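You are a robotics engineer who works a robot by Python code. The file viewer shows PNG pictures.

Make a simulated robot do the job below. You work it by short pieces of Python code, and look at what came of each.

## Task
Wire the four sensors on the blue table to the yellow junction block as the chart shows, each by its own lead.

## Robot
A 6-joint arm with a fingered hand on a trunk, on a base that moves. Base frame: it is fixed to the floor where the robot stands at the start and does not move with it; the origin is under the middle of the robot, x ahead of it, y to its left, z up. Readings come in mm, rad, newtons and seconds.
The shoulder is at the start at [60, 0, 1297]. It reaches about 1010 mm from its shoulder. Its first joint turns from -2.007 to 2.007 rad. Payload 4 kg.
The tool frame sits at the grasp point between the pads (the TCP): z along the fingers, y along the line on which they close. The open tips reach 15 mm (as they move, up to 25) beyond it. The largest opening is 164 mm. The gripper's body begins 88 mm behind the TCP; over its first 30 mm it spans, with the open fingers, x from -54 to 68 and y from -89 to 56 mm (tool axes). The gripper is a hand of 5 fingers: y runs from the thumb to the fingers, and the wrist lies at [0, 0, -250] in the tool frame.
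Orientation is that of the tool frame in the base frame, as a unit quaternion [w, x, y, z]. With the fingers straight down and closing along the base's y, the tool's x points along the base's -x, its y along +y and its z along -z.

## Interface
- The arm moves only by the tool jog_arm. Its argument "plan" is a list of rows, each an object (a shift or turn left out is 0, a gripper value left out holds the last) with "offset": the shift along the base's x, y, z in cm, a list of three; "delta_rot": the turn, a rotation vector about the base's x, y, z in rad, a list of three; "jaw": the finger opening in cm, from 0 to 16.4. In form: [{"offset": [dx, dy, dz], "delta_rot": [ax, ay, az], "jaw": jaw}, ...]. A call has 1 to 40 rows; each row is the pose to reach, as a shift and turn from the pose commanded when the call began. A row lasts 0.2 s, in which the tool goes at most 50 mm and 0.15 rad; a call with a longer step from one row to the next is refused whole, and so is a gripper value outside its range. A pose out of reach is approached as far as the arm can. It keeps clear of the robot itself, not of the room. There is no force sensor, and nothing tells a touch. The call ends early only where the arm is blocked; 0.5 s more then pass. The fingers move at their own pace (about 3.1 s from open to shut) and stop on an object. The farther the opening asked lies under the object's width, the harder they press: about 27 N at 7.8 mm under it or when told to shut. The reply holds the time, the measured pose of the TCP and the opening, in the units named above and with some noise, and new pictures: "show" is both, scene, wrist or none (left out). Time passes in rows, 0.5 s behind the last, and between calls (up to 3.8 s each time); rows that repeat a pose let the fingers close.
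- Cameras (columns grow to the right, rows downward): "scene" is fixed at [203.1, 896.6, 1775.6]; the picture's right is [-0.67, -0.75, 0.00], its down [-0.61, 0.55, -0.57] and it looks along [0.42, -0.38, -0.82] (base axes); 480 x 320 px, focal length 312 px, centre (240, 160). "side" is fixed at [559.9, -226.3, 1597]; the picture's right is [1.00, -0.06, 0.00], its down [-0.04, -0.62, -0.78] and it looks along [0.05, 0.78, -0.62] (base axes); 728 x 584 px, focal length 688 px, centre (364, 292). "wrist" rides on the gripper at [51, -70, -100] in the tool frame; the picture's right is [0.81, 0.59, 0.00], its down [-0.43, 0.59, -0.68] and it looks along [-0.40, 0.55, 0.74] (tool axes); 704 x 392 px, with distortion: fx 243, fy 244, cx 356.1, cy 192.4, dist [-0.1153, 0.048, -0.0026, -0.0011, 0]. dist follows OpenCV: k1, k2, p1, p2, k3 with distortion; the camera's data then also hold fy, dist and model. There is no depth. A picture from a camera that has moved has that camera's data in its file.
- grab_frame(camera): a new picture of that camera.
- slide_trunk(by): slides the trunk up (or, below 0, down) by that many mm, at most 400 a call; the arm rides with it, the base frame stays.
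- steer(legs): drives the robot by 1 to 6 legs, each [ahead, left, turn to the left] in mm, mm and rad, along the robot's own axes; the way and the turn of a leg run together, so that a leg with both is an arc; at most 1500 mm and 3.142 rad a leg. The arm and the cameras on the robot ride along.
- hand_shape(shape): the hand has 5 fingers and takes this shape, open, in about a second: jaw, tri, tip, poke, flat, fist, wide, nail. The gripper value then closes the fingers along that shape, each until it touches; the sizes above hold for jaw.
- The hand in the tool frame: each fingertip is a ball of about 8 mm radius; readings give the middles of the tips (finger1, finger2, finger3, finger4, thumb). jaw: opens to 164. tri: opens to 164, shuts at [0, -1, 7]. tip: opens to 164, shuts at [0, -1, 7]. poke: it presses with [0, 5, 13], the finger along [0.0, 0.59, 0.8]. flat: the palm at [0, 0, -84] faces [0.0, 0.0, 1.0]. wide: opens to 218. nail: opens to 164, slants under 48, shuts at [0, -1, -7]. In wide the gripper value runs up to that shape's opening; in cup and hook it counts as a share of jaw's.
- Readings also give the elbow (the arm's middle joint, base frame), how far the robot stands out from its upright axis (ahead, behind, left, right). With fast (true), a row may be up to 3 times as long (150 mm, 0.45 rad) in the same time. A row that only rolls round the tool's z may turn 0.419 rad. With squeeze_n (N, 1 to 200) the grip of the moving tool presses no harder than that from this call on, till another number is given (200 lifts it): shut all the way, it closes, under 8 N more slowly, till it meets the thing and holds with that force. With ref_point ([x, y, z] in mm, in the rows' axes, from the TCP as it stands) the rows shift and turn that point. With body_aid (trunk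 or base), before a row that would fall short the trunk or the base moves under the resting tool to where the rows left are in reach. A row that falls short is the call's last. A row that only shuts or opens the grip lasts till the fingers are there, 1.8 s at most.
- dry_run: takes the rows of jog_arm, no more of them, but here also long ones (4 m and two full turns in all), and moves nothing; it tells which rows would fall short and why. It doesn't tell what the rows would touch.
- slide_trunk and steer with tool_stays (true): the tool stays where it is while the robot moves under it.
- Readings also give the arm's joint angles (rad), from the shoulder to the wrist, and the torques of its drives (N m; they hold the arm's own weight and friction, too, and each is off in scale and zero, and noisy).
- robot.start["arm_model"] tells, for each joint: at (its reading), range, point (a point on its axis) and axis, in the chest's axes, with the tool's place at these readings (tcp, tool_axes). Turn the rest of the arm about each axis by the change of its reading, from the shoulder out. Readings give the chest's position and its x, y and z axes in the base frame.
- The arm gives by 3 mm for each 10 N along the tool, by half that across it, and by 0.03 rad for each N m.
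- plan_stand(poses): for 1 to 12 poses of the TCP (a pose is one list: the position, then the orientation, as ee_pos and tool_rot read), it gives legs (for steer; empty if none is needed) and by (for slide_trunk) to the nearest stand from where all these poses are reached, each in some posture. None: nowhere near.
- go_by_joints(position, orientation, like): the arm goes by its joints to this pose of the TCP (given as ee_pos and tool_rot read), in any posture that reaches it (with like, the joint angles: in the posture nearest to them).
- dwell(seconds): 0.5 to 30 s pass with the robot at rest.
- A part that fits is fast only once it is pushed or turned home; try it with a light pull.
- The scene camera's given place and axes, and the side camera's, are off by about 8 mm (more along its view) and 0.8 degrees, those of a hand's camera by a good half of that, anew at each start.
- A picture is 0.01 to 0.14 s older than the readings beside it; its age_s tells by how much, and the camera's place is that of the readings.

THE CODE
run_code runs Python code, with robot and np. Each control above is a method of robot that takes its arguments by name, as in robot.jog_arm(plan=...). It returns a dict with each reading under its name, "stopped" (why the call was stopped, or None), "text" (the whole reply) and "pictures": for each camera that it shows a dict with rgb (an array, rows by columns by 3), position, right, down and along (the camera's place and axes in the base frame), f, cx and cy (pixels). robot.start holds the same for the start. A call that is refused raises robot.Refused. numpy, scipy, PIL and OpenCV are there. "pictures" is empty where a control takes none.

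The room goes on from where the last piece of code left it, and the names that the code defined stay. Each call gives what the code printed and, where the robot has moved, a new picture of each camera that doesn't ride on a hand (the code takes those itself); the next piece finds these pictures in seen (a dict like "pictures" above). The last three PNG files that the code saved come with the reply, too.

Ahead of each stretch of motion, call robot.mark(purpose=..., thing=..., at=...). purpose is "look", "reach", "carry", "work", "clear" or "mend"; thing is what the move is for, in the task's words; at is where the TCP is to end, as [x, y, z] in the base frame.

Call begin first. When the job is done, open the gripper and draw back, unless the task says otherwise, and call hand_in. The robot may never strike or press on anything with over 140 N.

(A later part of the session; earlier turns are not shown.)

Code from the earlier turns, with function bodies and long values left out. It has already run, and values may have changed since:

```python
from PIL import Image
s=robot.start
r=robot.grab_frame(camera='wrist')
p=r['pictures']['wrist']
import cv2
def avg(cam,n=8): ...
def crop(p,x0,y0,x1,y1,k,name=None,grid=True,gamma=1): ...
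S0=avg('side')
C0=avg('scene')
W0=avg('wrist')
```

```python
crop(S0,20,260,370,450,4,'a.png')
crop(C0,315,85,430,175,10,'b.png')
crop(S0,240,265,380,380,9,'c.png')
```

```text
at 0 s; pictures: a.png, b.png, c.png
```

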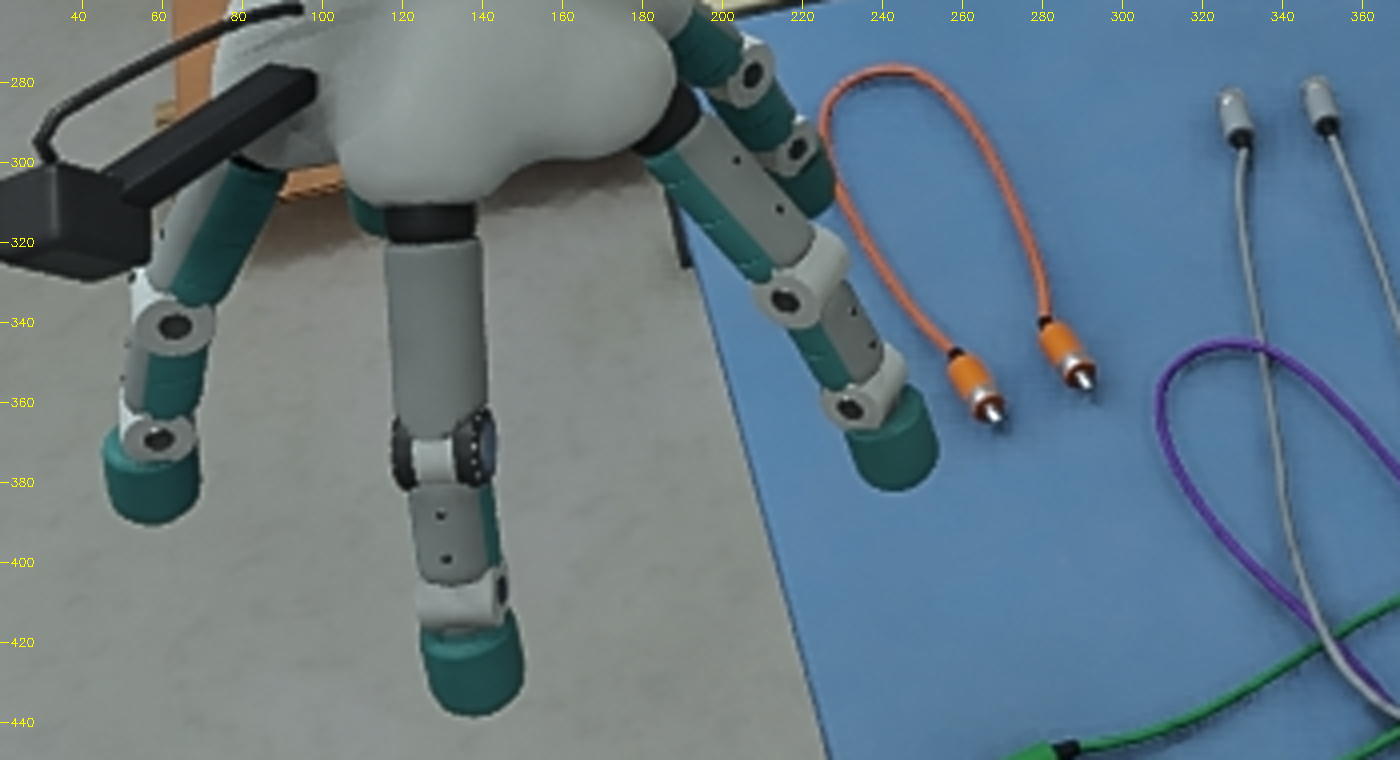

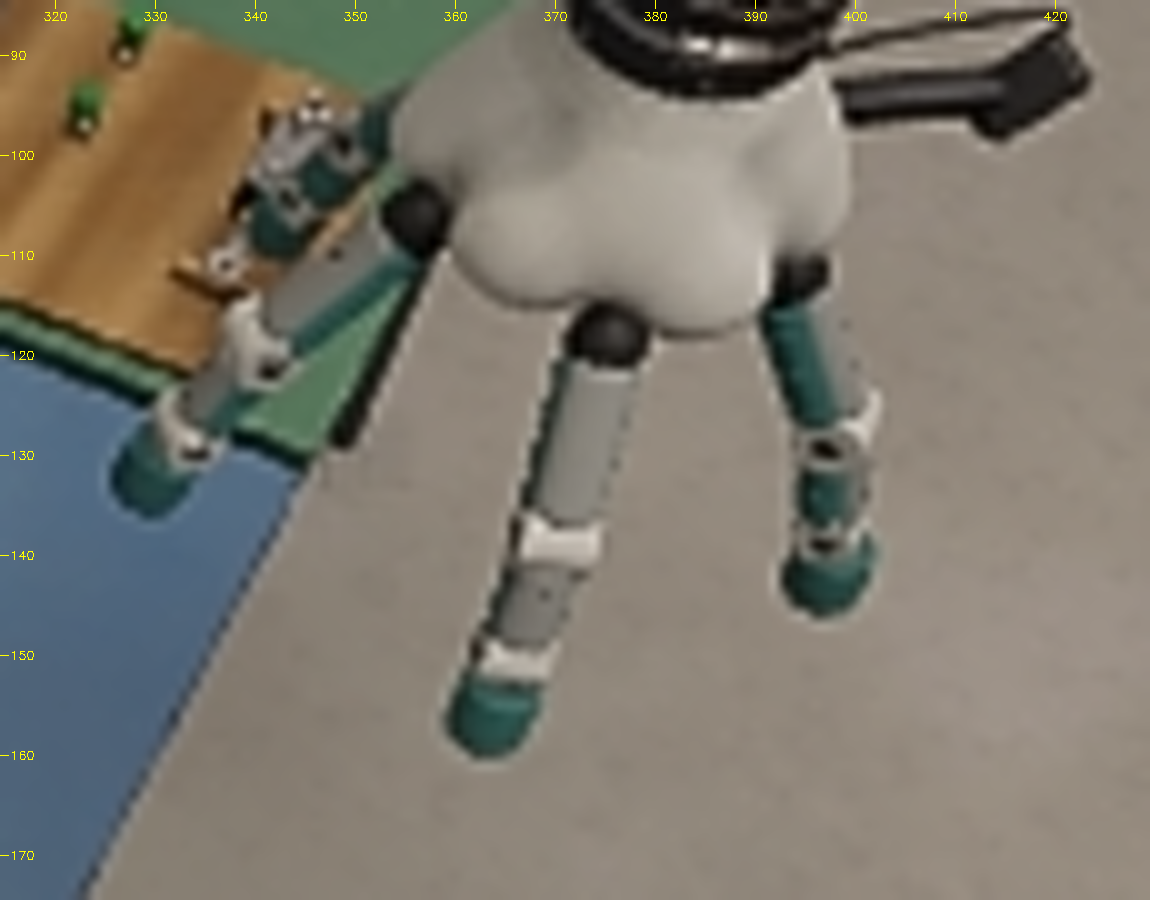

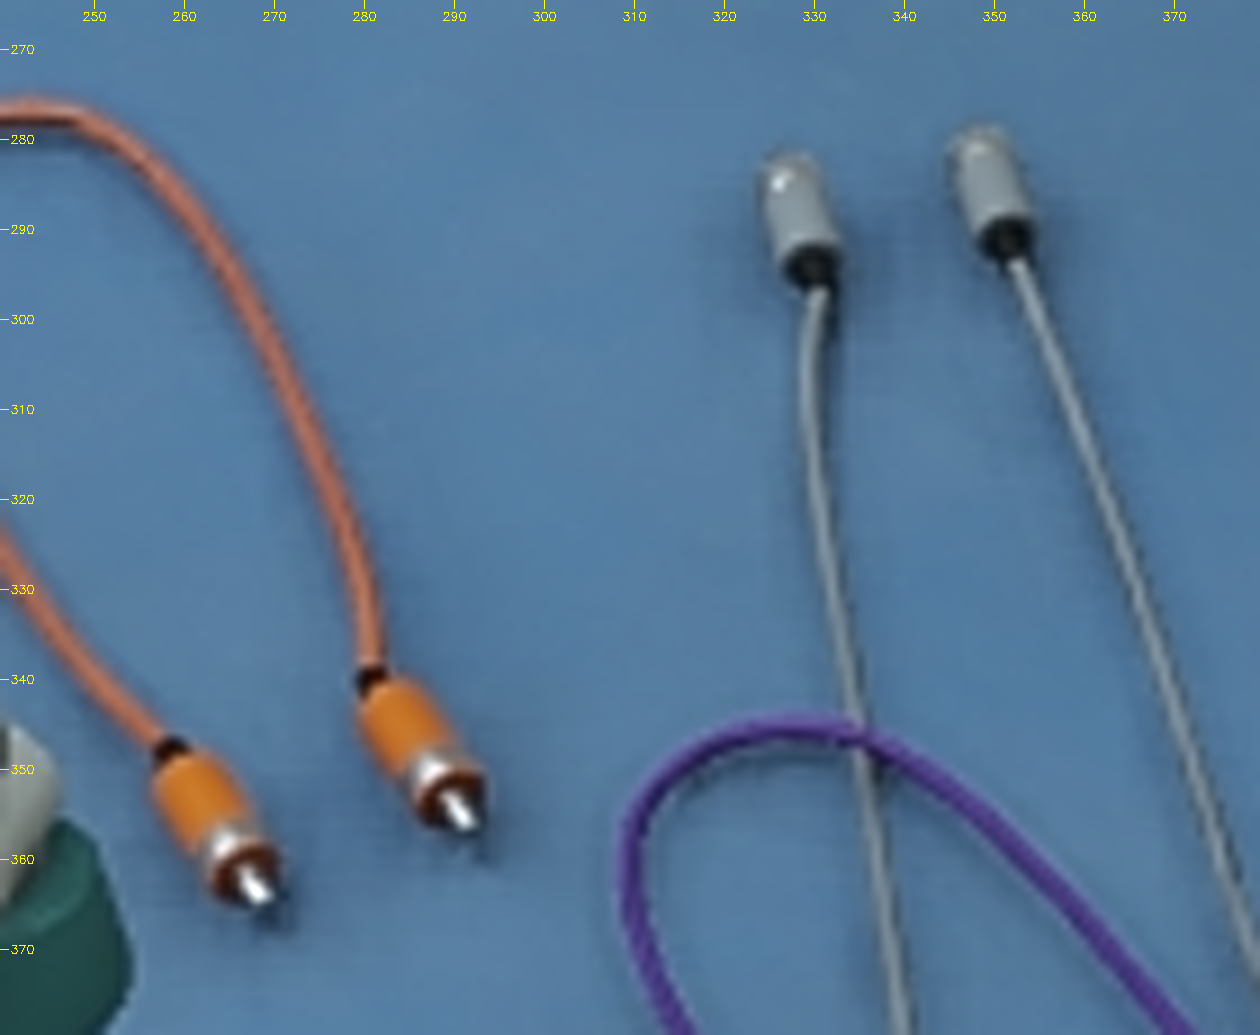

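```python
from scipy.spatial.transform import Rotation as Rot
from scipy.optimize import least_squares
np.set_printoptions(precision=2,suppress=True,linewidth=160)
def q2R(q): return Rot.from_quat([q[1],q[2],q[3],q[0]]).as_matrix()
def R2q(R):
    q=Rot.from_matrix(R).as_quat(); return [q[3],q[0],q[1],q[2]]
def camR(p): 
    R=np.array([p['right'],p['down'],p['along']]).T
    U,_,V=np.linalg.svd(R); return U@V
CAL={'side':np.zeros(6),'scene':np.zeros(6),'wrist':np.zeros(6)}
def campose(p,d):
    R=camR(p); return np.array(p['position'])+R@d[:3], R@Rot.from_rotvec(d[3:]).as_matrix()
def proj(p,X,d=None):
    if d is None: d=CAL[p['name']]
    c,R=campose(p,d); Y=(np.atleast_2d(X)-c)@R
    x=Y[:,0]/Y[:,2];y=Y[:,1]/Y[:,2]
    if 'dist' in p:
        k1,k2,p1,p2,k3=p['dist'];r2=x*x+y*y;f=1+k1*r2+k2*r2*r2+k3*r2**3
        x,y=x*f+2*p1*x*y+p2*(r2+2*x*x),y*f+p1*(r2+2*y*y)+2*p2*x*y
    return np.stack([p['f']*x+p['cx']-.5,p.get('fy',p['f'])*y+p['cy']-.5],1).squeeze()
def ray(p,uv,d=None):
    if d is None: d=CAL[p['name']]
    c,R=campose(p,d)
    x=(uv[0]+.5-p['cx'])/p['f'];y=(uv[1]+.5-p['cy'])/p.get('fy',p['f'])
    if 'dist' in p:
        k1,k2,p1,p2,k3=p['dist'];x0,y0=x,y
        for i in range(50):
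            r2=x*x+y*y;f=1+k1*r2+k2*r2*r2
            x,y=(x0-2*p1*x*y-p2*(r2+2*x*x))/f,(y0-p1*(r2+2*y*y)-2*p2*x*y)/f
    v=R@np.array([x,y,1]);return c,v/np.linalg.norm(v)
def tri(obs):
    A=np.zeros((3,3));b=np.zeros(3)
    for p,uv in obs:
        c,v=ray(p,uv);M=np.eye(3)-np.outer(v,v);A+=M;b+=M@c
    return np.linalg.solve(A,b)
def onplane(p,uv,P0,n):
    c,v=ray(p,uv);return c+v*np.dot(np.array(P0)-c,n)/np.dot(v,n)
def onz(p,uv,z): return onplane(p,uv,[0,0,z],np.array([0,0,1.]))
S0['name']='side';C0['name']='scene';W0['name']='wrist'
def px(x0,y0,k,X,Y): return (x0+X/k-.5,y0+Y/k-.5)
OBS={}
def add(p,x0,y0,k,d):
    for n,(X,Y) in d.items(): OBS.setdefault(n,[]).append((p,px(x0,y0,k,X,Y)))
add(S0,405,170,4,dict(p1=(354,466),p2=(342,555),p3=(405,527),p4=(391,616),p5=(460,591),p6=(444,681),p7=(518,660),p8=(499,750),blue=(705,1004),red=(947,1302),grey=(195,375),black=(76,232),chBL=(304,135),chBR=(918,762),oL=(518,289),oR=(778,548),yTR=(582,632),yTL=(331,346),yBR=(534,866),yBL=(301,574)))
add(C0,85,65,7,dict(p1=(618,623),p2=(633,676),p3=(668,562),p4=(682,617),p5=(717,507),p6=(731,563),p7=(766,454),p8=(779,510),blue=(918,353),red=(1037,215),grey=(459,878),black=(270,1098),chBL=(303,722),chBR=(841,163),oL=(533,438),oR=(741,225),yTL=(563,617),yTR=(792,366),yBL=(608,756),yBR=(820,514)))
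add(W0,220,100,5,dict(p1=(429,901),p2=(441,827),p3=(362,877),p4=(377,802),p5=(291,852),p6=(310,776),p7=(217,826),p8=(240,749),black=(787,950),oL=(327,1073),yBR=(207,678),yBL=(491,795),yTL=(466,975),yTR=(135,877)))
# boots (b) and pin tips (t)
add(S0,240,330,6,dict(G1b=(281,706),G1t=(114,779),G2b=(360,823),G2t=(192,904),P1b=(1034,1019),P1t=(1141,1175),P2b=(1186,946),P2t=(1297,1099)))
add(S0,240,265,9,dict(O1b=(172,750),O1t=(266,897),O2b=(373,681),O2t=(470,824),Y1b=(815,270),Y2b=(1008,241)))
add(C0,170,125,7,dict(G1b=(843,441),G1t=(925,461),G2b=(859,377),G2t=(941,396),P1b=(737,137),P2b=(669,118),O1b=(616,770),O1t=(648,692),O2b=(535,741),O2t=(566,665),Y1b=(220,776),Y1t=(155,846),Y2b=(157,724),Y2t=(90,794)))
add(W0,220,100,5,dict(G1b=(656,204),G1t=(705,108),G2b=(560,163),G2t=(604,63),P1b=(176,242),P1t=(72,201),P2b=(153,315),P2t=(56,277),O1b=(1012,467),O1t=(935,438),O2b=(958,520),O2t=(882,492),Y1b=(919,702),Y2b=(864,732)))
Rt0=q2R(s['tool_rot']);
tips=np.array(s['ee_pos'])+np.array(s['fingertips'])@Rt0.T
print(tips)
print(proj(S0,tips));print(proj(C0,tips));print(proj(W0,tips))
for n,o in OBS.items():
    if len(o)>1:
        X=tri(o);print(n,X,[np.round(proj(p,X)-uv,1) for p,uv in o])
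```

```text
[[ 305.8   250.19 1128.16]
 [ 337.9   351.19 1127.85]
 [ 443.7   351.09 1127.45]
 [ 476.5   249.99 1128.06]
 [ 391.9   188.28 1127.18]]
[[ 63.82 374.95]
 [120.86 305.62]
 [221.15 301.95]
 [245.24 367.06]
 [144.1  421.57]]
[[396.47 141.03]
 [363.46 154.47]
 [330.75 130.79]
 [344.13 106.02]
 [381.7  111.87]]
[[491.43  29.4 ]
 [484.62 210.99]
 [354.83 262.85]
 [223.68 210.53]
 [213.86  30.18]]
p1 [830.19 646.12 899.91] [array([ 1.2, -0.8]), array([ 0.2, -0.8]), array([ 1.3, -1. ])]
p2 [830.86 646.51 851.92] [array([ 1.2, -0.8]), array([ 0.2, -0.6]), array([ 1.1, -0.8])]
p3 [842.93 605.66 900.09] [array([ 1.7, -0.9]), array([ 0.4, -0.4]), array([ 1.3, -0.7])]
p4 [843.26 605.84 852.22] [array([ 1.6, -0.6]), array([ 0.4, -0.4]), array([ 1.1, -0.5])]
p5 [855.67 565.55 899.77] [array([ 1.9, -0.6]), array([ 0.5, -0.5]), array([ 1.5, -0.6])]
p6 [855.43 565.21 852.1 ] [array([ 1.6, -0.3]), array([ 0.3, -0.5]), array([ 1.3, -0.4])]
p7 [867.82 524.89 899.76] [array([ 1.9, -0.6]), array([ 0.5, -0.6]), array([ 1.7, -0.7])]
p8 [867.11 524.18 852.6 ] [array([ 1.6, -0.2]), array([ 0.4, -0.5]), array([ 1.5, -0.4])]
blue [906.44 396.4  849.67] [array([ 0.2, -0.1]), array([0.1, 0.1])]
red [945.72 271.55 849.12] [array([ 0.4, -0.3]), array([0.1, 0.1])]
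grey [789.04 779.01 849.2 ] [array([ 0.2, -0.1]), array([0.1, 0.1])]
black [751.04 903.86 850.44] [array([ 0.4, -1.6]), array([-0. , -0.7]), array([ 0.5, -1.3])]
chBL [832.05 802.01 961.4 ] [array([ 0.2, -0.2]), array([0.1, 0.1])]
chBR [956.41 400.14 961.53] [array([ 0.2, -0.2]), array([0.1, 0.1])]
oL [882.39 639.14 989.55] [array([ 1.2, -0.5]), array([ 0.3, -0.9]), array([ 1.5, -0.9])]
oR [931.48 481.78 986.33] [array([ 0.2, -0.1]), array([0. , 0.1])]
yTR [877.05 495.02 939.9 ] [array([ 2. , -0.7]), array([ 0.5, -1. ]), array([ 2.3, -1. ])]
yTL [822.4  674.89 937.74] [array([1.3, 0.4]), array([ 0.2, -0.5]), array([ 1.3, -0.1])]
yBR [876.75 495.1  817.2 ] [array([0.2, 0.2]), array([-0.1, -0.7]), array([ 1.1, -0.5])]
yBL [822.51 676.03 816.95] [array([ 0.9, -0.9]), array([ 0. , -0.7]), array([ 1. , -0.9])]
G1b [490.86 401.88 817.15] [array([ 0.3, -0.2]), array([-0.1, -0.2]), array([ 0.5, -0.4])]
G1t [453.31 380.61 818.98] [array([0.5, 0.5]), array([0.3, 0.1]), array([0.1, 0.6])]
G2b [510.46 367.22 816.31] [array([0.9, 0.1]), array([ 0.2, -0.1]), array([ 0.7, -0. ])]
G2t [472.95 345.52 818.04] [array([0.8, 0.5]), array([0.4, 0.2]), array([0.2, 0.8])]
P1b [659.21 302.98 817.75] [array([1.6, 1. ]), array([ 0.6, -0. ]), array([1.2, 1. ])]
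P1t [674.55 261.63 822.62] [array([-0.1,  0.2]), array([0. , 0.2])]
P2b [695.54 320.48 816.95] [array([1.6, 0.8]), array([ 0.5, -0.3]), array([1.7, 0.5])]
P2t [710.97 278.95 821.61] [array([ 0.1, -0.2]), array([-0. , -0.1])]
O1b [439.95 607.76 820.1 ] [array([-0.3, -0.7]), array([0. , 0.1]), array([-0.5, -0.3])]
O1t [459.08 569.98 819.46] [array([ 0. , -1.1]), array([-0.2, -0.2]), array([ 0., -1.])]
O2b [476.07 625.43 818.77] [array([-0.1, -0.7]), array([-0.1, -0.1]), array([-0.2, -0.5])]
O2t [495.5  588.16 817.2 ] [array([ 0.5, -0.8]), array([-0.2, -0.4]), array([ 0.5, -0.9])]
Y1b [560.6  743.76 818.26] [array([-0.2, -1.3]), array([-0.2, -0.3]), array([-0.1, -1. ])]
Y2b [599.95 750.04 818.67] [array([-0.1, -1.2]), array([-0.2, -0.4]), array([ 0.1, -1. ])]
at 0 s; pictures: none, as the robot has not moved
```

```python
def BA(OBS,known={},extra=None,verbose=True):
    names=[n for n,o in OBS.items() if len(o)>1 and n not in known]
    X0=np.array([tri(OBS[n]) for n in names])
    cams=['side','scene','wrist']
    sig={'side':[5,5,8,.01,.01,.01],'scene':[5,5,8,.01,.01,.01],'wrist':[3,3,4,.006,.006,.006]}
    def res(x):
        d={c:x[6*i:6*i+6]*np.array([1,1,1,1e-3,1e-3,1e-3]) for i,c in enumerate(cams)}
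        X=dict(zip(names,x[18:].reshape(-1,3)));r=[]
        for c in cams: r+=list(d[c]/sig[c])
        for n in names:
            for p,uv in OBS[n]: r+=list((proj(p,X[n],d[p['name']])-uv)/(0.3 if n[0]=='p' or n in('blue','red','grey','black') else 0.6))
        for n,(P,sg) in known.items():
            for p,uv in OBS[n]: r+=list((proj(p,P,d[p['name']])-uv)/sg)
        if extra: r+=list(extra(X))
        return np.array(r)
    x0=np.concatenate([CAL[c]*np.array([1,1,1,1e3,1e3,1e3]) for c in cams]+[X0.ravel()])
    o=least_squares(res,x0,loss='soft_l1')
    for i,c in enumerate(cams): CAL[c]=o.x[6*i:6*i+6]*np.array([1,1,1,1e-3,1e-3,1e-3])
    if verbose: print(o.cost,len(o.fun),o.x[:18].reshape(3,6))
    return dict(zip(names,o.x[18:].reshape(-1,3)))
def extra(X):
    r=[]
    z=np.array([X[n][2] for n in['G1b','G2b','P1b','P2b','O1b','O2b','Y1b','Y2b']]);r+=list((z-z.mean())/1.0)
    for a,b in[('p1','p2'),('p3','p4'),('p5','p6'),('p7','p8')]: r+=list((X[a]-X[b])[:2]/0.3)
    for g in(['p1','p3','p5','p7'],['p2','p4','p6','p8'],['blue','red','grey','black'],['chBL','chBR']):
        z=np.array([X[n][2] for n in g]);r+=list((z-z.mean())/0.2)
    return r
PT=BA(OBS,extra=extra)
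for n,X in PT.items(): print(n,X,[np.round(proj(p,X)-uv,1) for p,uv in OBS[n]])
print(proj(S0,tips));print(proj(C0,tips));print(proj(W0,tips))
crop(S0,252,438,312,492,20,'a.png')
crop(S0,403,478,463,532,20,'b.png')
crop(S0,615,470,675,524,20,'c.png',gamma=0.6)
```

```text
17.055182773677203 236 [[ 0.95  0.81 -4.3   4.82 -3.61  3.25]
 [ 0.72 -0.94  2.17  4.63  6.94  5.06]
 [ 1.08  0.42  0.84 -0.95  0.44 -3.31]]
p1 [823.23 639.08 909.1 ] [array([ 0., -0.]), array([-0. , -0.2]), array([ 0.1, -0.1])]
p2 [823.28 639.06 862.2 ] [array([-0.1, -0.1]), array([ 0.1, -0. ]), array([-0.1, -0.1])]
p3 [835.28 599.02 909.1 ] [array([ 0.1, -0.1]), array([0.2, 0.2]), array([ 0., -0.])]
p4 [835.29 599.03 862.22] [array([0.1, 0. ]), array([0.2, 0.3]), array([-0. ,  0.1])]
p5 [847.54 558.97 909.11] [array([ 0.1, -0. ]), array([0.3, 0.1]), array([0.1, 0. ])]
p6 [847.52 558.96 862.21] [array([0., 0.]), array([0.1, 0.1]), array([0. , 0.2])]
p7 [859.51 518.65 909.11] [array([-0. , -0.1]), array([ 0.3, -0. ]), array([ 0.1, -0.2])]
p8 [859.43 518.66 862.23] [array([0.1, 0.1]), array([-0.1,  0.1]), array([0. , 0.1])]
blue [899.08 389.44 861.47] [array([-0.1,  0.1]), array([-0.2, -0.1])]
red [937.1  265.05 861.46] [array([-0.,  0.]), array([-0.1, -0.1])]
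grey [783.28 769.88 861.49] [array([0. , 0.2]), array([-0.1,  0.1])]
black [744.88 893.45 861.41] [array([-0.1, -0.4]), array([ 0.1, -0.2]), array([-0.1, -0. ])]
chBL [826.33 792.51 972.44] [array([-0.1,  0.2]), array([-0.2, -0.1])]
chBR [948.71 392.2  972.43] [array([-0.1, -0. ]), array([-0. , -0.3])]
oL [875.69 632.94 997.23] [array([-0.2,  0.3]), array([-0.3, -0.2]), array([-0. ,  0.2])]
oR [924.8  473.92 996.34] [array([-0.1,  0.1]), array([-0.2, -0.2])]
yTR [869.22 489.18 948.46] [array([ 0.1, -0.2]), array([ 0.2, -0.4]), array([ 0.3, -0.4])]
yTL [815.44 668.16 947.65] [array([-0. ,  0.5]), array([-0.1, -0. ]), array([0.2, 1.4])]
yBR [870.48 490.73 826.74] [array([-0.3,  0.1]), array([-1. , -0.1]), array([-0.4,  0. ])]
yBL [815.27 668.27 827.6 ] [array([-0. , -0.1]), array([-0.1, -0.2]), array([-0. , -0.2])]
G1b [487.58 397.67 828.23] [array([-0.1, -0.3]), array([-0.3, -0.4]), array([-0. , -0.5])]
G1t [450.06 376.89 830.01] [array([-0. ,  0.2]), array([ 0.1, -0. ]), array([0.1, 0.3])]
G2b [506.45 363.15 828.08] [array([-0. , -0.3]), array([ 0. , -0.3]), array([-0.1, -0.3])]
G2t [469.26 342.3  828.83] [array([-0.,  0.]), array([0.1, 0.1]), array([-0.1,  0.1])]
P1b [653.18 300.34 828.31] [array([-0.2,  0.2]), array([0.1, 0.3]), array([-0.2,  0.6])]
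P1t [671.83 262.81 825.83] [array([ 0.1, -0.1]), array([ 0. , -0.2])]
P2b [689.02 317.08 828.2 ] [array([-0.1,  0. ]), array([ 0.1, -0.1]), array([-0.1,  0.2])]
P2t [708.1  280.01 824.38] [array([ 0.1, -0.3]), array([-0. , -0.6])]
O1b [437.32 602.9  828.81] [array([-0.1,  0.5]), array([-0.1,  0.6]), array([-0.2,  0.3])]
O1t [456.29 564.17 829.62] [array([ 0.1, -0.1]), array([-0.1, -0.2]), array([ 0.1, -0.4])]
O2b [473.15 619.61 828.57] [array([-0.1,  0.3]), array([-0.1,  0.2]), array([-0. ,  0.3])]
O2t [492.04 581.93 827.88] [array([ 0.2, -0. ]), array([-0. , -0.3]), array([ 0.5, -0.2])]
Y1b [557.01 736.25 828.4 ] [array([-0.2,  0. ]), array([-0.1,  0. ]), array([-0.3,  0. ])]
Y2b [595.94 742.57 828.54] [array([-0.2,  0.1]), array([-0.2,  0.1]), array([-0.3, -0. ])]
[[ 67.84 377.77]
 [124.2  308.87]
 [223.71 304.92]
 [247.76 369.43]
 [147.53 423.75]]
[[393.78 142.06]
 [360.99 155.66]
 [328.2  132.12]
 [341.39 107.3 ]
 [378.85 112.99]]
[[490.34  26.88]
 [483.53 210.65]
 [353.17 262.39]
 [221.25 209.28]
 [210.12  26.82]]
at 0 s; pictures: a.png, b.png, c.png
```

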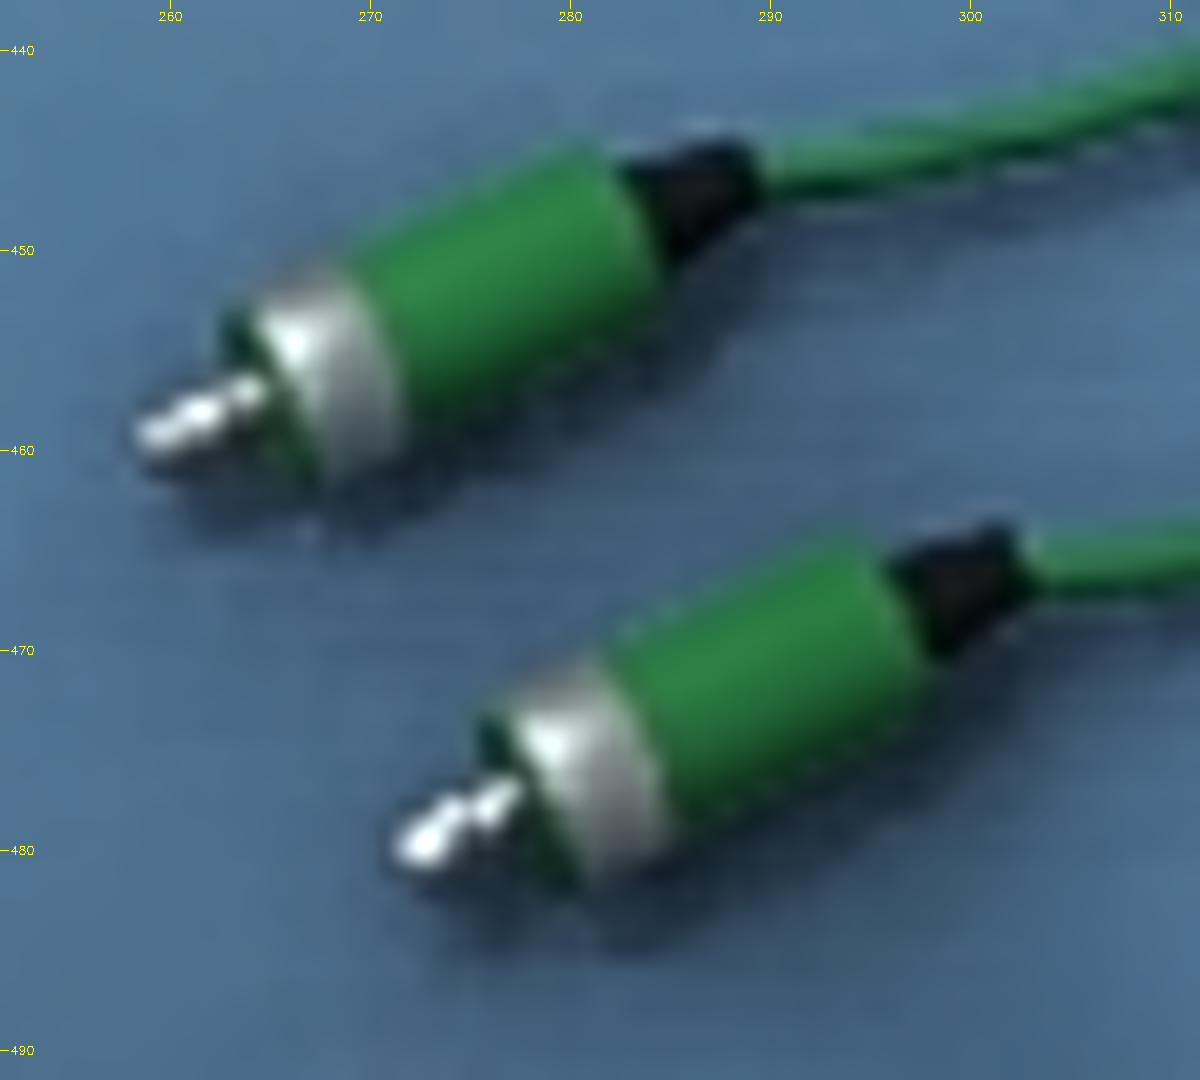

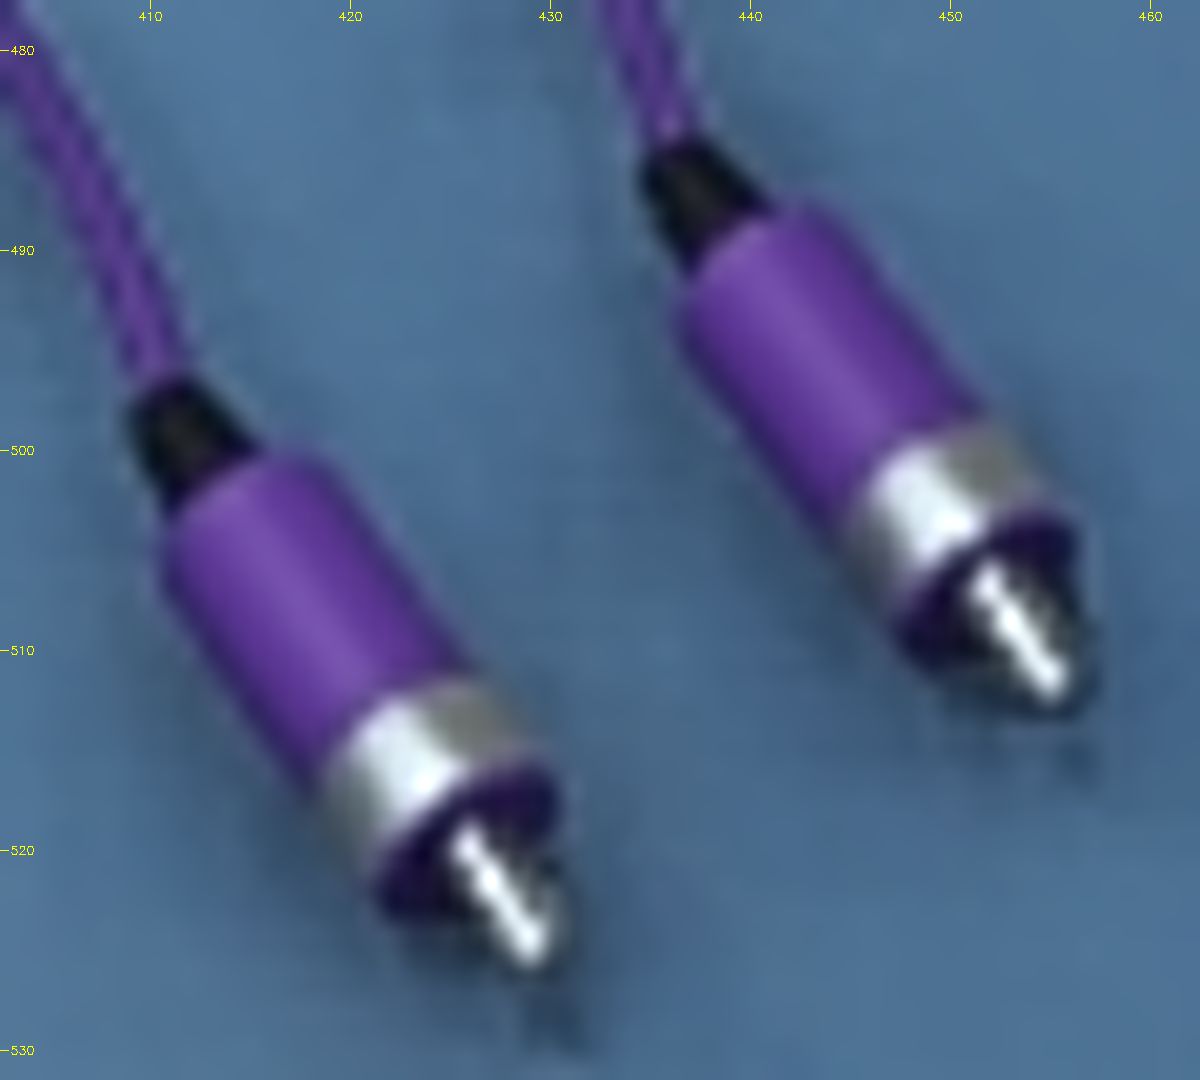

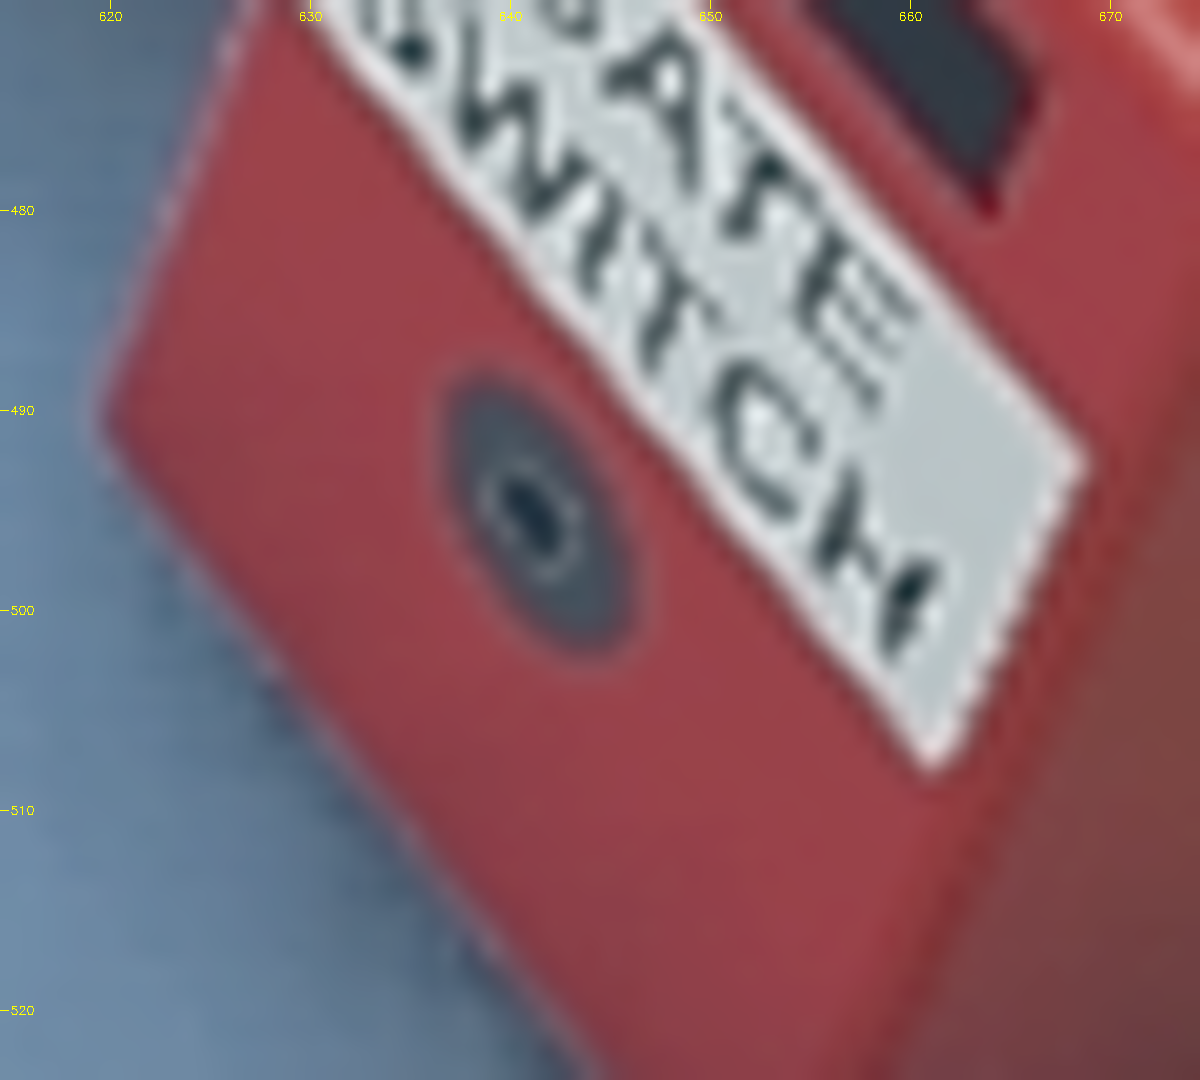

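```python
ee0=np.array(s['ee_pos'])
AZ={'f1':-18,'f2':54,'f3':126,'f4':198,'th':-90}
def fpt(f,r,l,z):
    a=np.radians(AZ[f]);return np.array([r*np.cos(a)-l*np.sin(a),r*np.sin(a)+l*np.cos(a),z])
H=[] # (pic, uv, finger, joint)
for f,j,XY in[('f4','pip',(785,300)),('f4','dip',(850,408)),('f1','pip',(175,327)),('f1','dip',(158,440)),('f3','pip',(753,75)),('f3','dip',(798,148)),('f4','mcp',(668,118)),('th','mcp',(430,215))]: H.append((S0,px(20,260,4,*XY),f,j))
for f,j,XY in[('f1','pip',(826,449)),('f1','dip',(824,543)),('f3','pip',(270,368)),('f3','dip',(193,452)),('f4','pip',(343,147)),('f4','dip',(291,203)),('f3','mcp',(417,217)),('f2','mcp',(608,335)),('f1','mcp',(798,272))]: H.append((C0,px(315,85,10,*XY),f,j))
for f,j,XY in[('f1','pip',(1052,155)),('th','pip',(362,152)),('f1','dip',(1012,17)),('th','dip',(405,12))]: H.append((W0,px(0,0,2,*XY),f,j))
def hub(p,f,j,g):
    r,z={'mcp':g[0:2],'pip':g[2:4],'dip':g[4:6]}[j]
    if j=='mcp': return ee0+Rt0@fpt(f,r,0,z)
    c=np.array(p['position']);A=[ee0+Rt0@fpt(f,r,sg*g[6],z) for sg in(1,-1)]
    return min(A,key=lambda a:np.linalg.norm(a-c))
o=least_squares(lambda g:np.concatenate([proj(p,hub(p,f,j,g))-uv for p,uv,f,j in H if p is not W0]),[45,-88,75,-45,88,-15,10])
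print(o.x,o.fun.reshape(-1,2).T)
o=least_squares(lambda g:np.concatenate([proj(p,hub(p,f,j,g),np.zeros(6))-uv for p,uv,f,j in H if p is not W0]),[45,-88,75,-45,88,-15,10])
print(o.x,o.fun.reshape(-1,2).T)
for p,uv,f,j in H:
    if p is W0: print(f,j,proj(p,hub(p,f,j,o.x))-uv)
```

```text
[ 45.65 -85.83  73.74 -45.46  85.45 -14.16   9.65] [[ 5.61  5.38  8.43  8.44  6.1   6.61  4.14  7.53 -2.36 -2.56 -1.35 -1.16 -1.89 -2.34 -1.75 -2.29 -3.42]
 [-2.04 -2.05 -2.06 -2.08 -1.65 -1.78 -2.33 -1.89 -0.05  0.21 -0.21 -0.24 -0.57 -0.7   0.05  0.25 -0.17]]
[ 45.96 -81.5   73.93 -40.57  85.62  -9.16   9.36] [[ 4.01  3.72  5.67  5.67  4.11  4.59  2.44  5.15 -0.29 -0.55  0.68  0.85  0.45 -0.01  0.38 -0.16 -1.12]
 [-0.83 -0.79 -1.2  -1.22 -1.1  -1.23 -1.49 -0.75  0.11  0.33 -0.3  -0.41 -0.61 -0.78  0.04  0.39  0.  ]]
f1 pip [-30.95  15.02]
th pip [19.25 15.64]
f1 dip [-22.4   18.83]
th dip [13.17 20.16]
at 0 s; pictures: none, as the robot has not moved
```

```python
G=np.array([46,-84,74,-44,86,-12,9.5])
POSE={id(S0):(ee0,Rt0),id(C0):(ee0,Rt0),id(W0):(ee0,Rt0)}
def BA2(OBS,extra=None,hand=None,verbose=True):
    global G
    names=[n for n,o in OBS.items() if len(o)>1]
    X0=np.array([tri(OBS[n]) for n in names])
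    cams=['side','scene','wrist'];sc=np.array([1,1,1,1e-3,1e-3,1e-3])
    sig={'side':[5,5,8,.01,.01,.01],'scene':[5,5,8,.01,.01,.01],'wrist':[3,3,4,.006,.006,.006]}
    def res(x):
        d={c:x[6*i:6*i+6]*sc for i,c in enumerate(cams)};g=x[18:25]
        X=dict(zip(names,x[25:].reshape(-1,3)));r=[]
        for c in cams: r+=list(d[c]/sig[c])
        for n in names:
            for p,uv in OBS[n]: r+=list((proj(p,X[n],d[p['name']])-uv)/(0.3 if n[0]=='p' or n in('blue','red','grey','black') else 0.6))
        for p,uv,f,j in H: r+=list((proj(p,hub(p,f,j,g),d[p['name']])-uv)/(3 if p is W0 else 0.8))
        if extra: r+=list(extra(X))
        return np.array(r)
    x0=np.concatenate([CAL[c]/sc for c in cams]+[G,X0.ravel()])
    o=least_squares(res,x0,loss='soft_l1')
    for i,c in enumerate(cams): CAL[c]=o.x[6*i:6*i+6]*sc
    G=o.x[18:25]
    sd=np.sqrt(np.diag(np.linalg.inv(o.jac.T@o.jac)))
    if verbose: print(o.cost,len(o.fun),o.x[:18].reshape(3,6),G,sd[:28])
    return dict(zip(names,o.x[25:].reshape(-1,3)))
PT=BA2(OBS,extra)
for n,X in PT.items(): print(n,X)
for p,uv,f,j in H: print(p['name'],f,j,proj(p,hub(p,f,j,G))-uv)
print(proj(S0,tips));print(proj(C0,tips));print(proj(W0,tips))
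```

```text
22.524815550051315 278 [[ 4.92  0.25 -2.06  6.22 -1.16  1.38]
 [-0.68 -0.63  2.62  6.65  1.93  8.71]
 [-0.22  2.88  5.7  -4.42 -3.35 -4.27]] [ 47.54 -85.88  74.5  -43.91  86.14 -12.59   8.56] [3.02 3.22 5.2  2.68 3.69 2.74 3.75 3.33 6.16 3.37 3.79 3.69 0.48 2.9  2.93 2.96 3.3  2.84 0.97 4.06 0.73 4.18 0.84 4.33 0.64 4.2  3.58 6.31]
p1 [830.41 642.38 909.34]
p2 [830.47 642.37 862.48]
p3 [842.44 602.27 909.34]
p4 [842.47 602.27 862.5 ]
p5 [854.67 562.17 909.34]
p6 [854.68 562.16 862.49]
p7 [866.61 521.79 909.34]
p8 [866.56 521.79 862.51]
blue [906.23 392.5  861.6 ]
red [944.18 267.95 861.59]
grey [790.65 773.52 861.63]
black [752.36 897.32 861.54]
chBL [833.36 795.79 973.01]
chBR [955.45 394.9  973.  ]
oL [882.49 635.95 997.85]
oR [931.47 476.59 997.02]
yTR [876.07 492.14 948.81]
yTL [822.4  671.37 947.99]
yBR [877.76 493.86 826.97]
yBL [822.71 671.76 827.75]
G1b [494.29 401.22 827.01]
G1t [456.69 380.66 828.2 ]
G2b [513.15 366.65 826.83]
G2t [475.9  346.03 826.99]
P1b [660.13 303.73 827.21]
P1t [678.78 266.1  824.76]
P2b [696.06 320.47 827.16]
P2t [715.12 283.27 823.54]
O1b [444.19 606.56 827.67]
O1t [463.12 567.97 828.3 ]
O2b [480.06 623.37 827.45]
O2t [498.94 585.65 826.75]
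Y1b [564.19 740.27 827.4 ]
Y2b [603.21 746.65 827.58]
side f4 pip [0.38 0.05]
side f4 dip [0.15 0.08]
side f1 pip [ 0.38 -0.09]
side f1 dip [ 0.53 -0.1 ]
side f3 pip [-0.15  0.02]
side f3 dip [ 0.47 -0.07]
side f4 mcp [-0.78 -0.82]
side th mcp [-0.39  0.77]
scene f1 pip [0.26 0.01]
scene f1 dip [0.05 0.27]
scene f3 pip [ 0.24 -0.05]
scene f3 dip [ 0.48 -0.05]
scene f4 pip [ 0.17 -0.46]
scene f4 dip [-0.26 -0.54]
scene f3 mcp [-0.32  0.05]
scene f2 mcp [0.08 0.71]
scene f1 mcp [-0.25 -0.1 ]
wrist f1 pip [-0.02 -0.37]
wrist th pip [ 0.14 -0.16]
wrist f1 dip [ 0.61 -0.51]
wrist th dip [0.18 0.84]
[[ 60.43 379.15]
 [117.82 309.96]
 [217.81 306.17]
 [241.34 371.06]
 [140.1  425.55]]
[[396.26 141.94]
 [363.39 155.69]
 [330.33 132.24]
 [343.43 107.33]
 [381.08 112.87]]
[[503.24   9.16]
 [490.52 206.67]
 [355.6  260.23]
 [220.17 204.98]
 [206.52   9.62]]
at 0 s; pictures: none, as the robot has not moved
```

```python
AM=s['arm_model'];q_at=np.array(AM['at']);JP=np.array(AM['point']);JA=np.array(AM['axis']);JR=np.array(AM['range'])
TCP0=np.array(AM['tcp']);TR0=np.array(AM['tool_axes']).T
U,_,V=np.linalg.svd(TR0);TR0=U@V
IDX=[0,1,3,4,5,6]
def rv(v): return cv2.Rodrigues(np.asarray(v,float))[0]
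def lg(R): return Rot.from_matrix(R).as_rotvec()
def fk(q,ch,full=False):
    cp,cR=ch;R=cR.copy();t=np.array(cp,float);P=[];A=[]
    for i in IDX:
        ax=JA[i]/np.linalg.norm(JA[i]);P.append(R@JP[i]+t);A.append(R@ax)
        Ri=rv(ax*(q[i]-q_at[i]));t=t+R@(JP[i]-Ri@JP[i]);R=R@Ri
    if full: return R@TCP0+t,R@TR0,np.array(P),np.array(A)
    return R@TCP0+t,R@TR0
def ik(p,R,ch,q0,it=40):
    q=np.array(q0,float)
    for k in range(it):
        pp,RR,P,A=fk(q,ch,True)
        e=np.concatenate([(p-pp)/300,lg(R@RR.T)])
        if np.linalg.norm(e)<1e-5: break
        J=np.concatenate([np.cross(A,pp-P)/300,A],1).T
        dq=J.T@np.linalg.solve(J@J.T+1e-4*np.eye(6),e);m=np.abs(dq).max()
        q[IDX]+=dq*min(1,.4/m)
    return q,np.linalg.norm(e)
def margin(q): return min(min(q[i]-JR[i,0],JR[i,1]-q[i]) for i in IDX)
def wrap(a): return (a+np.pi)%(2*np.pi)-np.pi
def both(p,R,ch):
    d=ch[1].T@(p-250*R[:,2]-ch[0]);best=None
    for j5,j6,j7 in[(1.5,1,0),(-1.5,1,0),(0,-.6,3),(0,1,0)]:
        q,e=ik(p,R,ch,[-np.arctan2(d[1],d[0]),1,0,1.6,j5,j6,j7])
        if e<1e-3 and q[3]>0: best=q;break
    if best is None: return None
    q=best.copy();q[4:]=wrap(q[4:]);q2=q.copy();q2[4]=wrap(q[4]+np.pi);q2[5]=-q[5];q2[6]=wrap(q[6]+np.pi)
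    return (q,q2) if q[5]>0 else (q2,q)
tv=PT['black']-PT['red'];tv[2]=0;tv/=np.linalg.norm(tv);nv=np.array([tv[1],-tv[0],0]);Z=np.array([0,0,1.])
O=np.mean([PT['p%d'%i] for i in range(1,9)],0);O[2]=0
def sd(X): return np.array([(X-O)@tv,-(X-O)@nv,X[2]])
def xyz(s_,d,z): return O+s_*tv-d*nv+z*Z
HEAD=np.arctan2(nv[1],nv[0]);print(HEAD,O)
for n in PT: print(n,sd(PT[n]),end='; ')
print()
for uv in[(192,322),(226,449),(262,583)]: print('edge',sd(onz(S0,uv,820)))
for uv in[(345,131),(248,319)]: print('edge',sd(onz(C0,uv,820)))
for uv in[(430,100),(478,183)]: print('foot',sd(onz(W0,uv,20)))
print('foot',sd(onz(C0,(301,220),20)),sd(onz(S0,(245,526),20)))
def handR(a,th,roll=0):
    a=np.array(a,float);a/=np.linalg.norm(a);u=Z-a*a[2];u/=np.linalg.norm(u);u=rv(a*roll)@u
    y=-a*np.cos(th)-u*np.sin(th);z=a*np.sin(th)-u*np.cos(th)
    return np.array([np.cross(y,z),y,z]).T
PIN=np.array([0,20.6,7.])
def chest(s_,d,z,h=None): return (xyz(s_,d,z),rv(Z*(HEAD if h is None else h)))
def az(a): return np.array([np.cos(a),np.sin(a),0])
th=np.radians(58)
picks={}
for n in['G1','G2','P1','P2','O1','O2']:
    a=PT[n+'t']-PT[n+'b'];a[2]=0;a/=np.linalg.norm(a);picks[n]=(PT[n+'b']+9*a,a)
for n in['Y1','Y2']: picks[n]=(PT[n+'b']+9*az(1.8),az(1.8))
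for st in[(-100,740,1330),(0,740,1330)]:
    ch=chest(*st);print(st)
    for n,(P,a) in picks.items():
        R=handR(a,th);b=both(P-R@PIN,R,ch);print(n,None if b is None else (np.degrees(b[0][IDX]).round(),np.degrees(b[1][4:]).round()))
    for n in['black','grey','p2','p3','p6','p7','blue','red']:
        out=[]
        for ro in(-20,0,20):
            R=handR(nv,th,np.radians(ro));b=both(PT[n]-24*nv-R@PIN,R,ch);out.append(None if b is None else np.degrees(b[1][4:]).round())
        print(n,out)
```

```text
0.29582799008573407 [848.54 582.15   0.  ]
p1 [ 62.9   -0.21 909.34]; p2 [ 62.87  -0.27 862.48]; p3 [ 21.02  -0.03 909.34]; p4 [ 21.02  -0.06 862.5 ]; p5 [-20.9   -0.04 909.34]; p6 [-20.92  -0.04 862.49]; p7 [-63.01   0.31 909.34]; p8 [-62.99   0.36 862.51]; blue [-198.23    0.11  861.6 ]; red [-328.44    0.12  861.59]; grey [199.94  -0.42 861.63]; black [329.52   0.12 861.54]; chBL [208.79 -47.76 973.01]; chBR [-210.28  -47.67  973.  ]; oL [ 41.56 -48.16 997.85]; oR [-125.15  -48.55  997.02]; yTR [-94.13  -0.1  948.81]; yTL [ 92.97  -1.01 947.99]; yBR [-92.97  -2.22 826.97]; yBL [ 93.24  -1.42 827.75]; G1b [-69.8  391.61 827.01]; G1t [-78.5  433.56 828.2 ]; G2b [-108.36  383.64  826.83]; G2t [-117.23  425.29  826.99]; P1b [-211.4   261.39  827.21]; P1t [-252.83  254.52  824.76]; P2b [-205.86  222.14  827.16]; P2t [-247.01  214.76  823.54]; O1b [141.23 379.67 827.67]; O1t [ 98.79 372.81 828.3 ]; O2b [146.86 340.46 827.45]; O2t [105.27 333.39 826.75]; Y1b [234.15 225.9  827.4 ]; Y2b [228.88 186.71 827.58]; 
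edge [255.17 470.05 820.  ]
edge [-37.79 471.25 820.  ]
edge [-250.27  471.99  820.  ]
edge [-419.84  469.48  820.  ]
edge [362.93 473.2  820.  ]
foot [383.23 431.83  20.  ]
foot [1071.75  256.58   20.  ]
foot [-372.25  437.52   20.  ] [371.17 438.68  20.  ]
(-100, 740, 1330)
G1 (array([-8., 78., 88., -3., 72., -1.]), array([177., -72., 179.]))
G2 (array([-4., 79., 87., -7., 72., -2.]), array([173., -72., 178.]))
P1 (array([-12.,  75., 104., -86.,  58.,  -1.]), array([ 94., -58., 179.]))
P2 (array([-12.,  76.,  98., -84.,  59.,  -7.]), array([ 96., -59., 173.]))
O1 (array([-58.,  80.,  82., -36.,  72., -12.]), array([144., -72., 168.]))
O2 (array([-55.,  82.,  77., -38.,  74., -16.]), array([142., -74., 164.]))
Y1 (array([-17.,  77.,  93., 105.,  55.,  12.]), array([ -75.,  -55., -168.]))
Y2 (array([-15.,  79.,  86.,  99.,  54.,  18.]), array([ -81.,  -54., -162.]))
black [array([ 93., -48., 103.]), array([ 73., -38., 139.]), array([ 44., -36., 180.])]
grey [array([ 68., -46., 128.]), array([ 46., -41., 161.]), array([  22.,  -43., -165.])]
p2 [array([ 46., -48., 144.]), array([ 24., -46., 173.]), array([   2.,  -49., -157.])]
p3 [array([ 40., -48., 145.]), array([ 18., -45., 175.]), array([  -4.,  -49., -156.])]
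p6 [array([ 33., -50., 149.]), array([ 12., -48., 177.]), array([  -9.,  -51., -155.])]
p7 [array([ 27., -49., 150.]), array([  6., -47., 179.]), array([ -16.,  -50., -154.])]
blue [array([  7., -51., 155.]), array([ -14.,  -48., -177.]), array([ -35.,  -50., -149.])]
red [array([-11., -47., 160.]), array([ -34.,  -43., -169.]), array([ -55.,  -47., -138.])]
(0, 740, 1330)
G1 (array([  3.,  78.,  89., -14.,  71.,  -4.]), array([166., -71., 176.]))
G2 (array([  8.,  79.,  86., -17.,  72.,  -5.]), array([163., -72., 175.]))
P1 (array([   2.,   75.,  105., -102.,   58.,    0.]), array([  78.,  -58., -180.]))
P2 (array([  1.,  76., 100., -98.,  57.,  -6.]), array([ 82., -57., 174.]))
O1 (array([-51.,  76.,  98., -45.,  62.,  -5.]), array([135., -62., 175.]))
O2 (array([-48.,  77.,  93., -47.,  65.,  -9.]), array([133., -65., 171.]))
Y1 (array([-5., 76., 96., 94., 57.,  9.]), array([ -86.,  -57., -171.]))
Y2 (array([-4., 78., 89., 89., 57., 15.]), array([ -91.,  -57., -165.]))
black [array([ 73., -46., 123.]), array([ 52., -40., 157.]), array([  26.,  -41., -167.])]
grey [array([ 52., -47., 140.]), array([ 30., -44., 171.]), array([   7.,  -48., -159.])]
p2 [array([ 30., -50., 150.]), array([  9., -48., 178.]), array([ -12.,  -51., -155.])]
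p3 [array([ 25., -50., 151.]), array([  3., -47., 179.]), array([ -18.,  -50., -153.])]
p6 [array([ 18., -51., 153.]), array([  -3.,  -49., -180.]), array([ -24.,  -51., -152.])]
p7 [array([ 13., -50., 154.]), array([  -9.,  -46., -178.]), array([ -30.,  -49., -150.])]
blue [array([ -7., -48., 158.]), array([ -29.,  -45., -172.]), array([ -51.,  -47., -141.])]
red [array([-25., -42., 166.]), array([ -51.,  -40., -158.]), array([ -72.,  -46., -124.])]
at 0 s; pictures: none, as the robot has not moved
```

```python
cur=dict(s);LOG=[]
def upd(r):
    global cur
    cur=r;LOG.append(r)
    return r
def pose(): return np.array(cur['ee_pos'],float),q2R(cur['tool_rot'])
def CH():
    R=np.array(cur['chest axes']).T;U,_,V=np.linalg.svd(R);return np.array(cur['chest position']),U@V
def info():
    p,R=pose();print('t',cur['time_s'],'stopped',cur['stopped'],'tcp',p,'sd',sd(p),'w',cur['width'],'q',np.degrees(cur['joint angles']).round(),'\n tips',cur['fingertips'],'\n torq',cur['joint torques'])
def shot(cam,n=6):
    p=avg(cam,n);p['name']=cam;p['pose']=pose();p['tips']=np.array(cur['fingertips']);return p
B=xyz(-130,750,0);print(B)
Rh=rv(Z*HEAD)
robot.mark(purpose='reach',thing='green lead',at=list(map(float,B+Rh@ee0)))
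r=upd(robot.steer(legs=[[float(B[0]),float(B[1]),float(HEAD)]]))
print(r['text'])
r=upd(robot.hand_shape(shape='tri'));info()
W1=shot('wrist');S1=shot('side');C1=shot('scene')
crop(W1,0,0,704,392,2,'a.png')
```

```text
[169.02 239.15   0.  ]
time_s: 2.1
ee_pos: [417.9, 643.6, 1135.6]
tool_rot: [0.001, -0.148, 0.989, 0.0]
width: 164.0
shape: jaw
fingertips: [[85.5, -28.0, 6.6], [53.4, 73.0, 6.7], [-52.4, 72.9, 7.1], [-85.2, -28.2, 6.7], [-0.6, -89.9, 7.7]]
joint angles: [-0.695, 0.201, 0.0, 2.128, 0.0, 0.813, -0.876]
joint torques: [-1.45, -14.89, 1.01, -9.24, -0.1, 0.01, -0.04]
elbow: [243.5, 374.0, 1634.0]
trunk travel left (down, up): [-825.0, 165.0]
robot x, y, heading: [127.4, 261.1, 0.299]
stands out: [486.0, 319.0, 361.0, 308.0]
chest position: [127.3, 265.8, 1297.4]
chest axes: [[0.9555, 0.2949, -0.0002], [-0.2949, 0.9555, -0.0008], [0.0, 0.0008, 1.0]]
t 3.0 stopped None tcp [ 418.4  645.  1134.2] sd [ 185.52  393.13 1134.2 ] w 164.0 q [-40.  12.   0. 122.   0.  47. -50.] 
 tips [[109.2, -35.9, -6.8], [53.4, 73.0, 6.7], [-52.4, 72.9, 7.1], [-109.8, -36.1, -7.5], [-0.6, -89.9, 7.7]] 
 torq [-0.9, -15.33, 0.89, -9.15, -0.07, -0.04, -0.1]
at 3 s; pictures: scene, side, a.png
```

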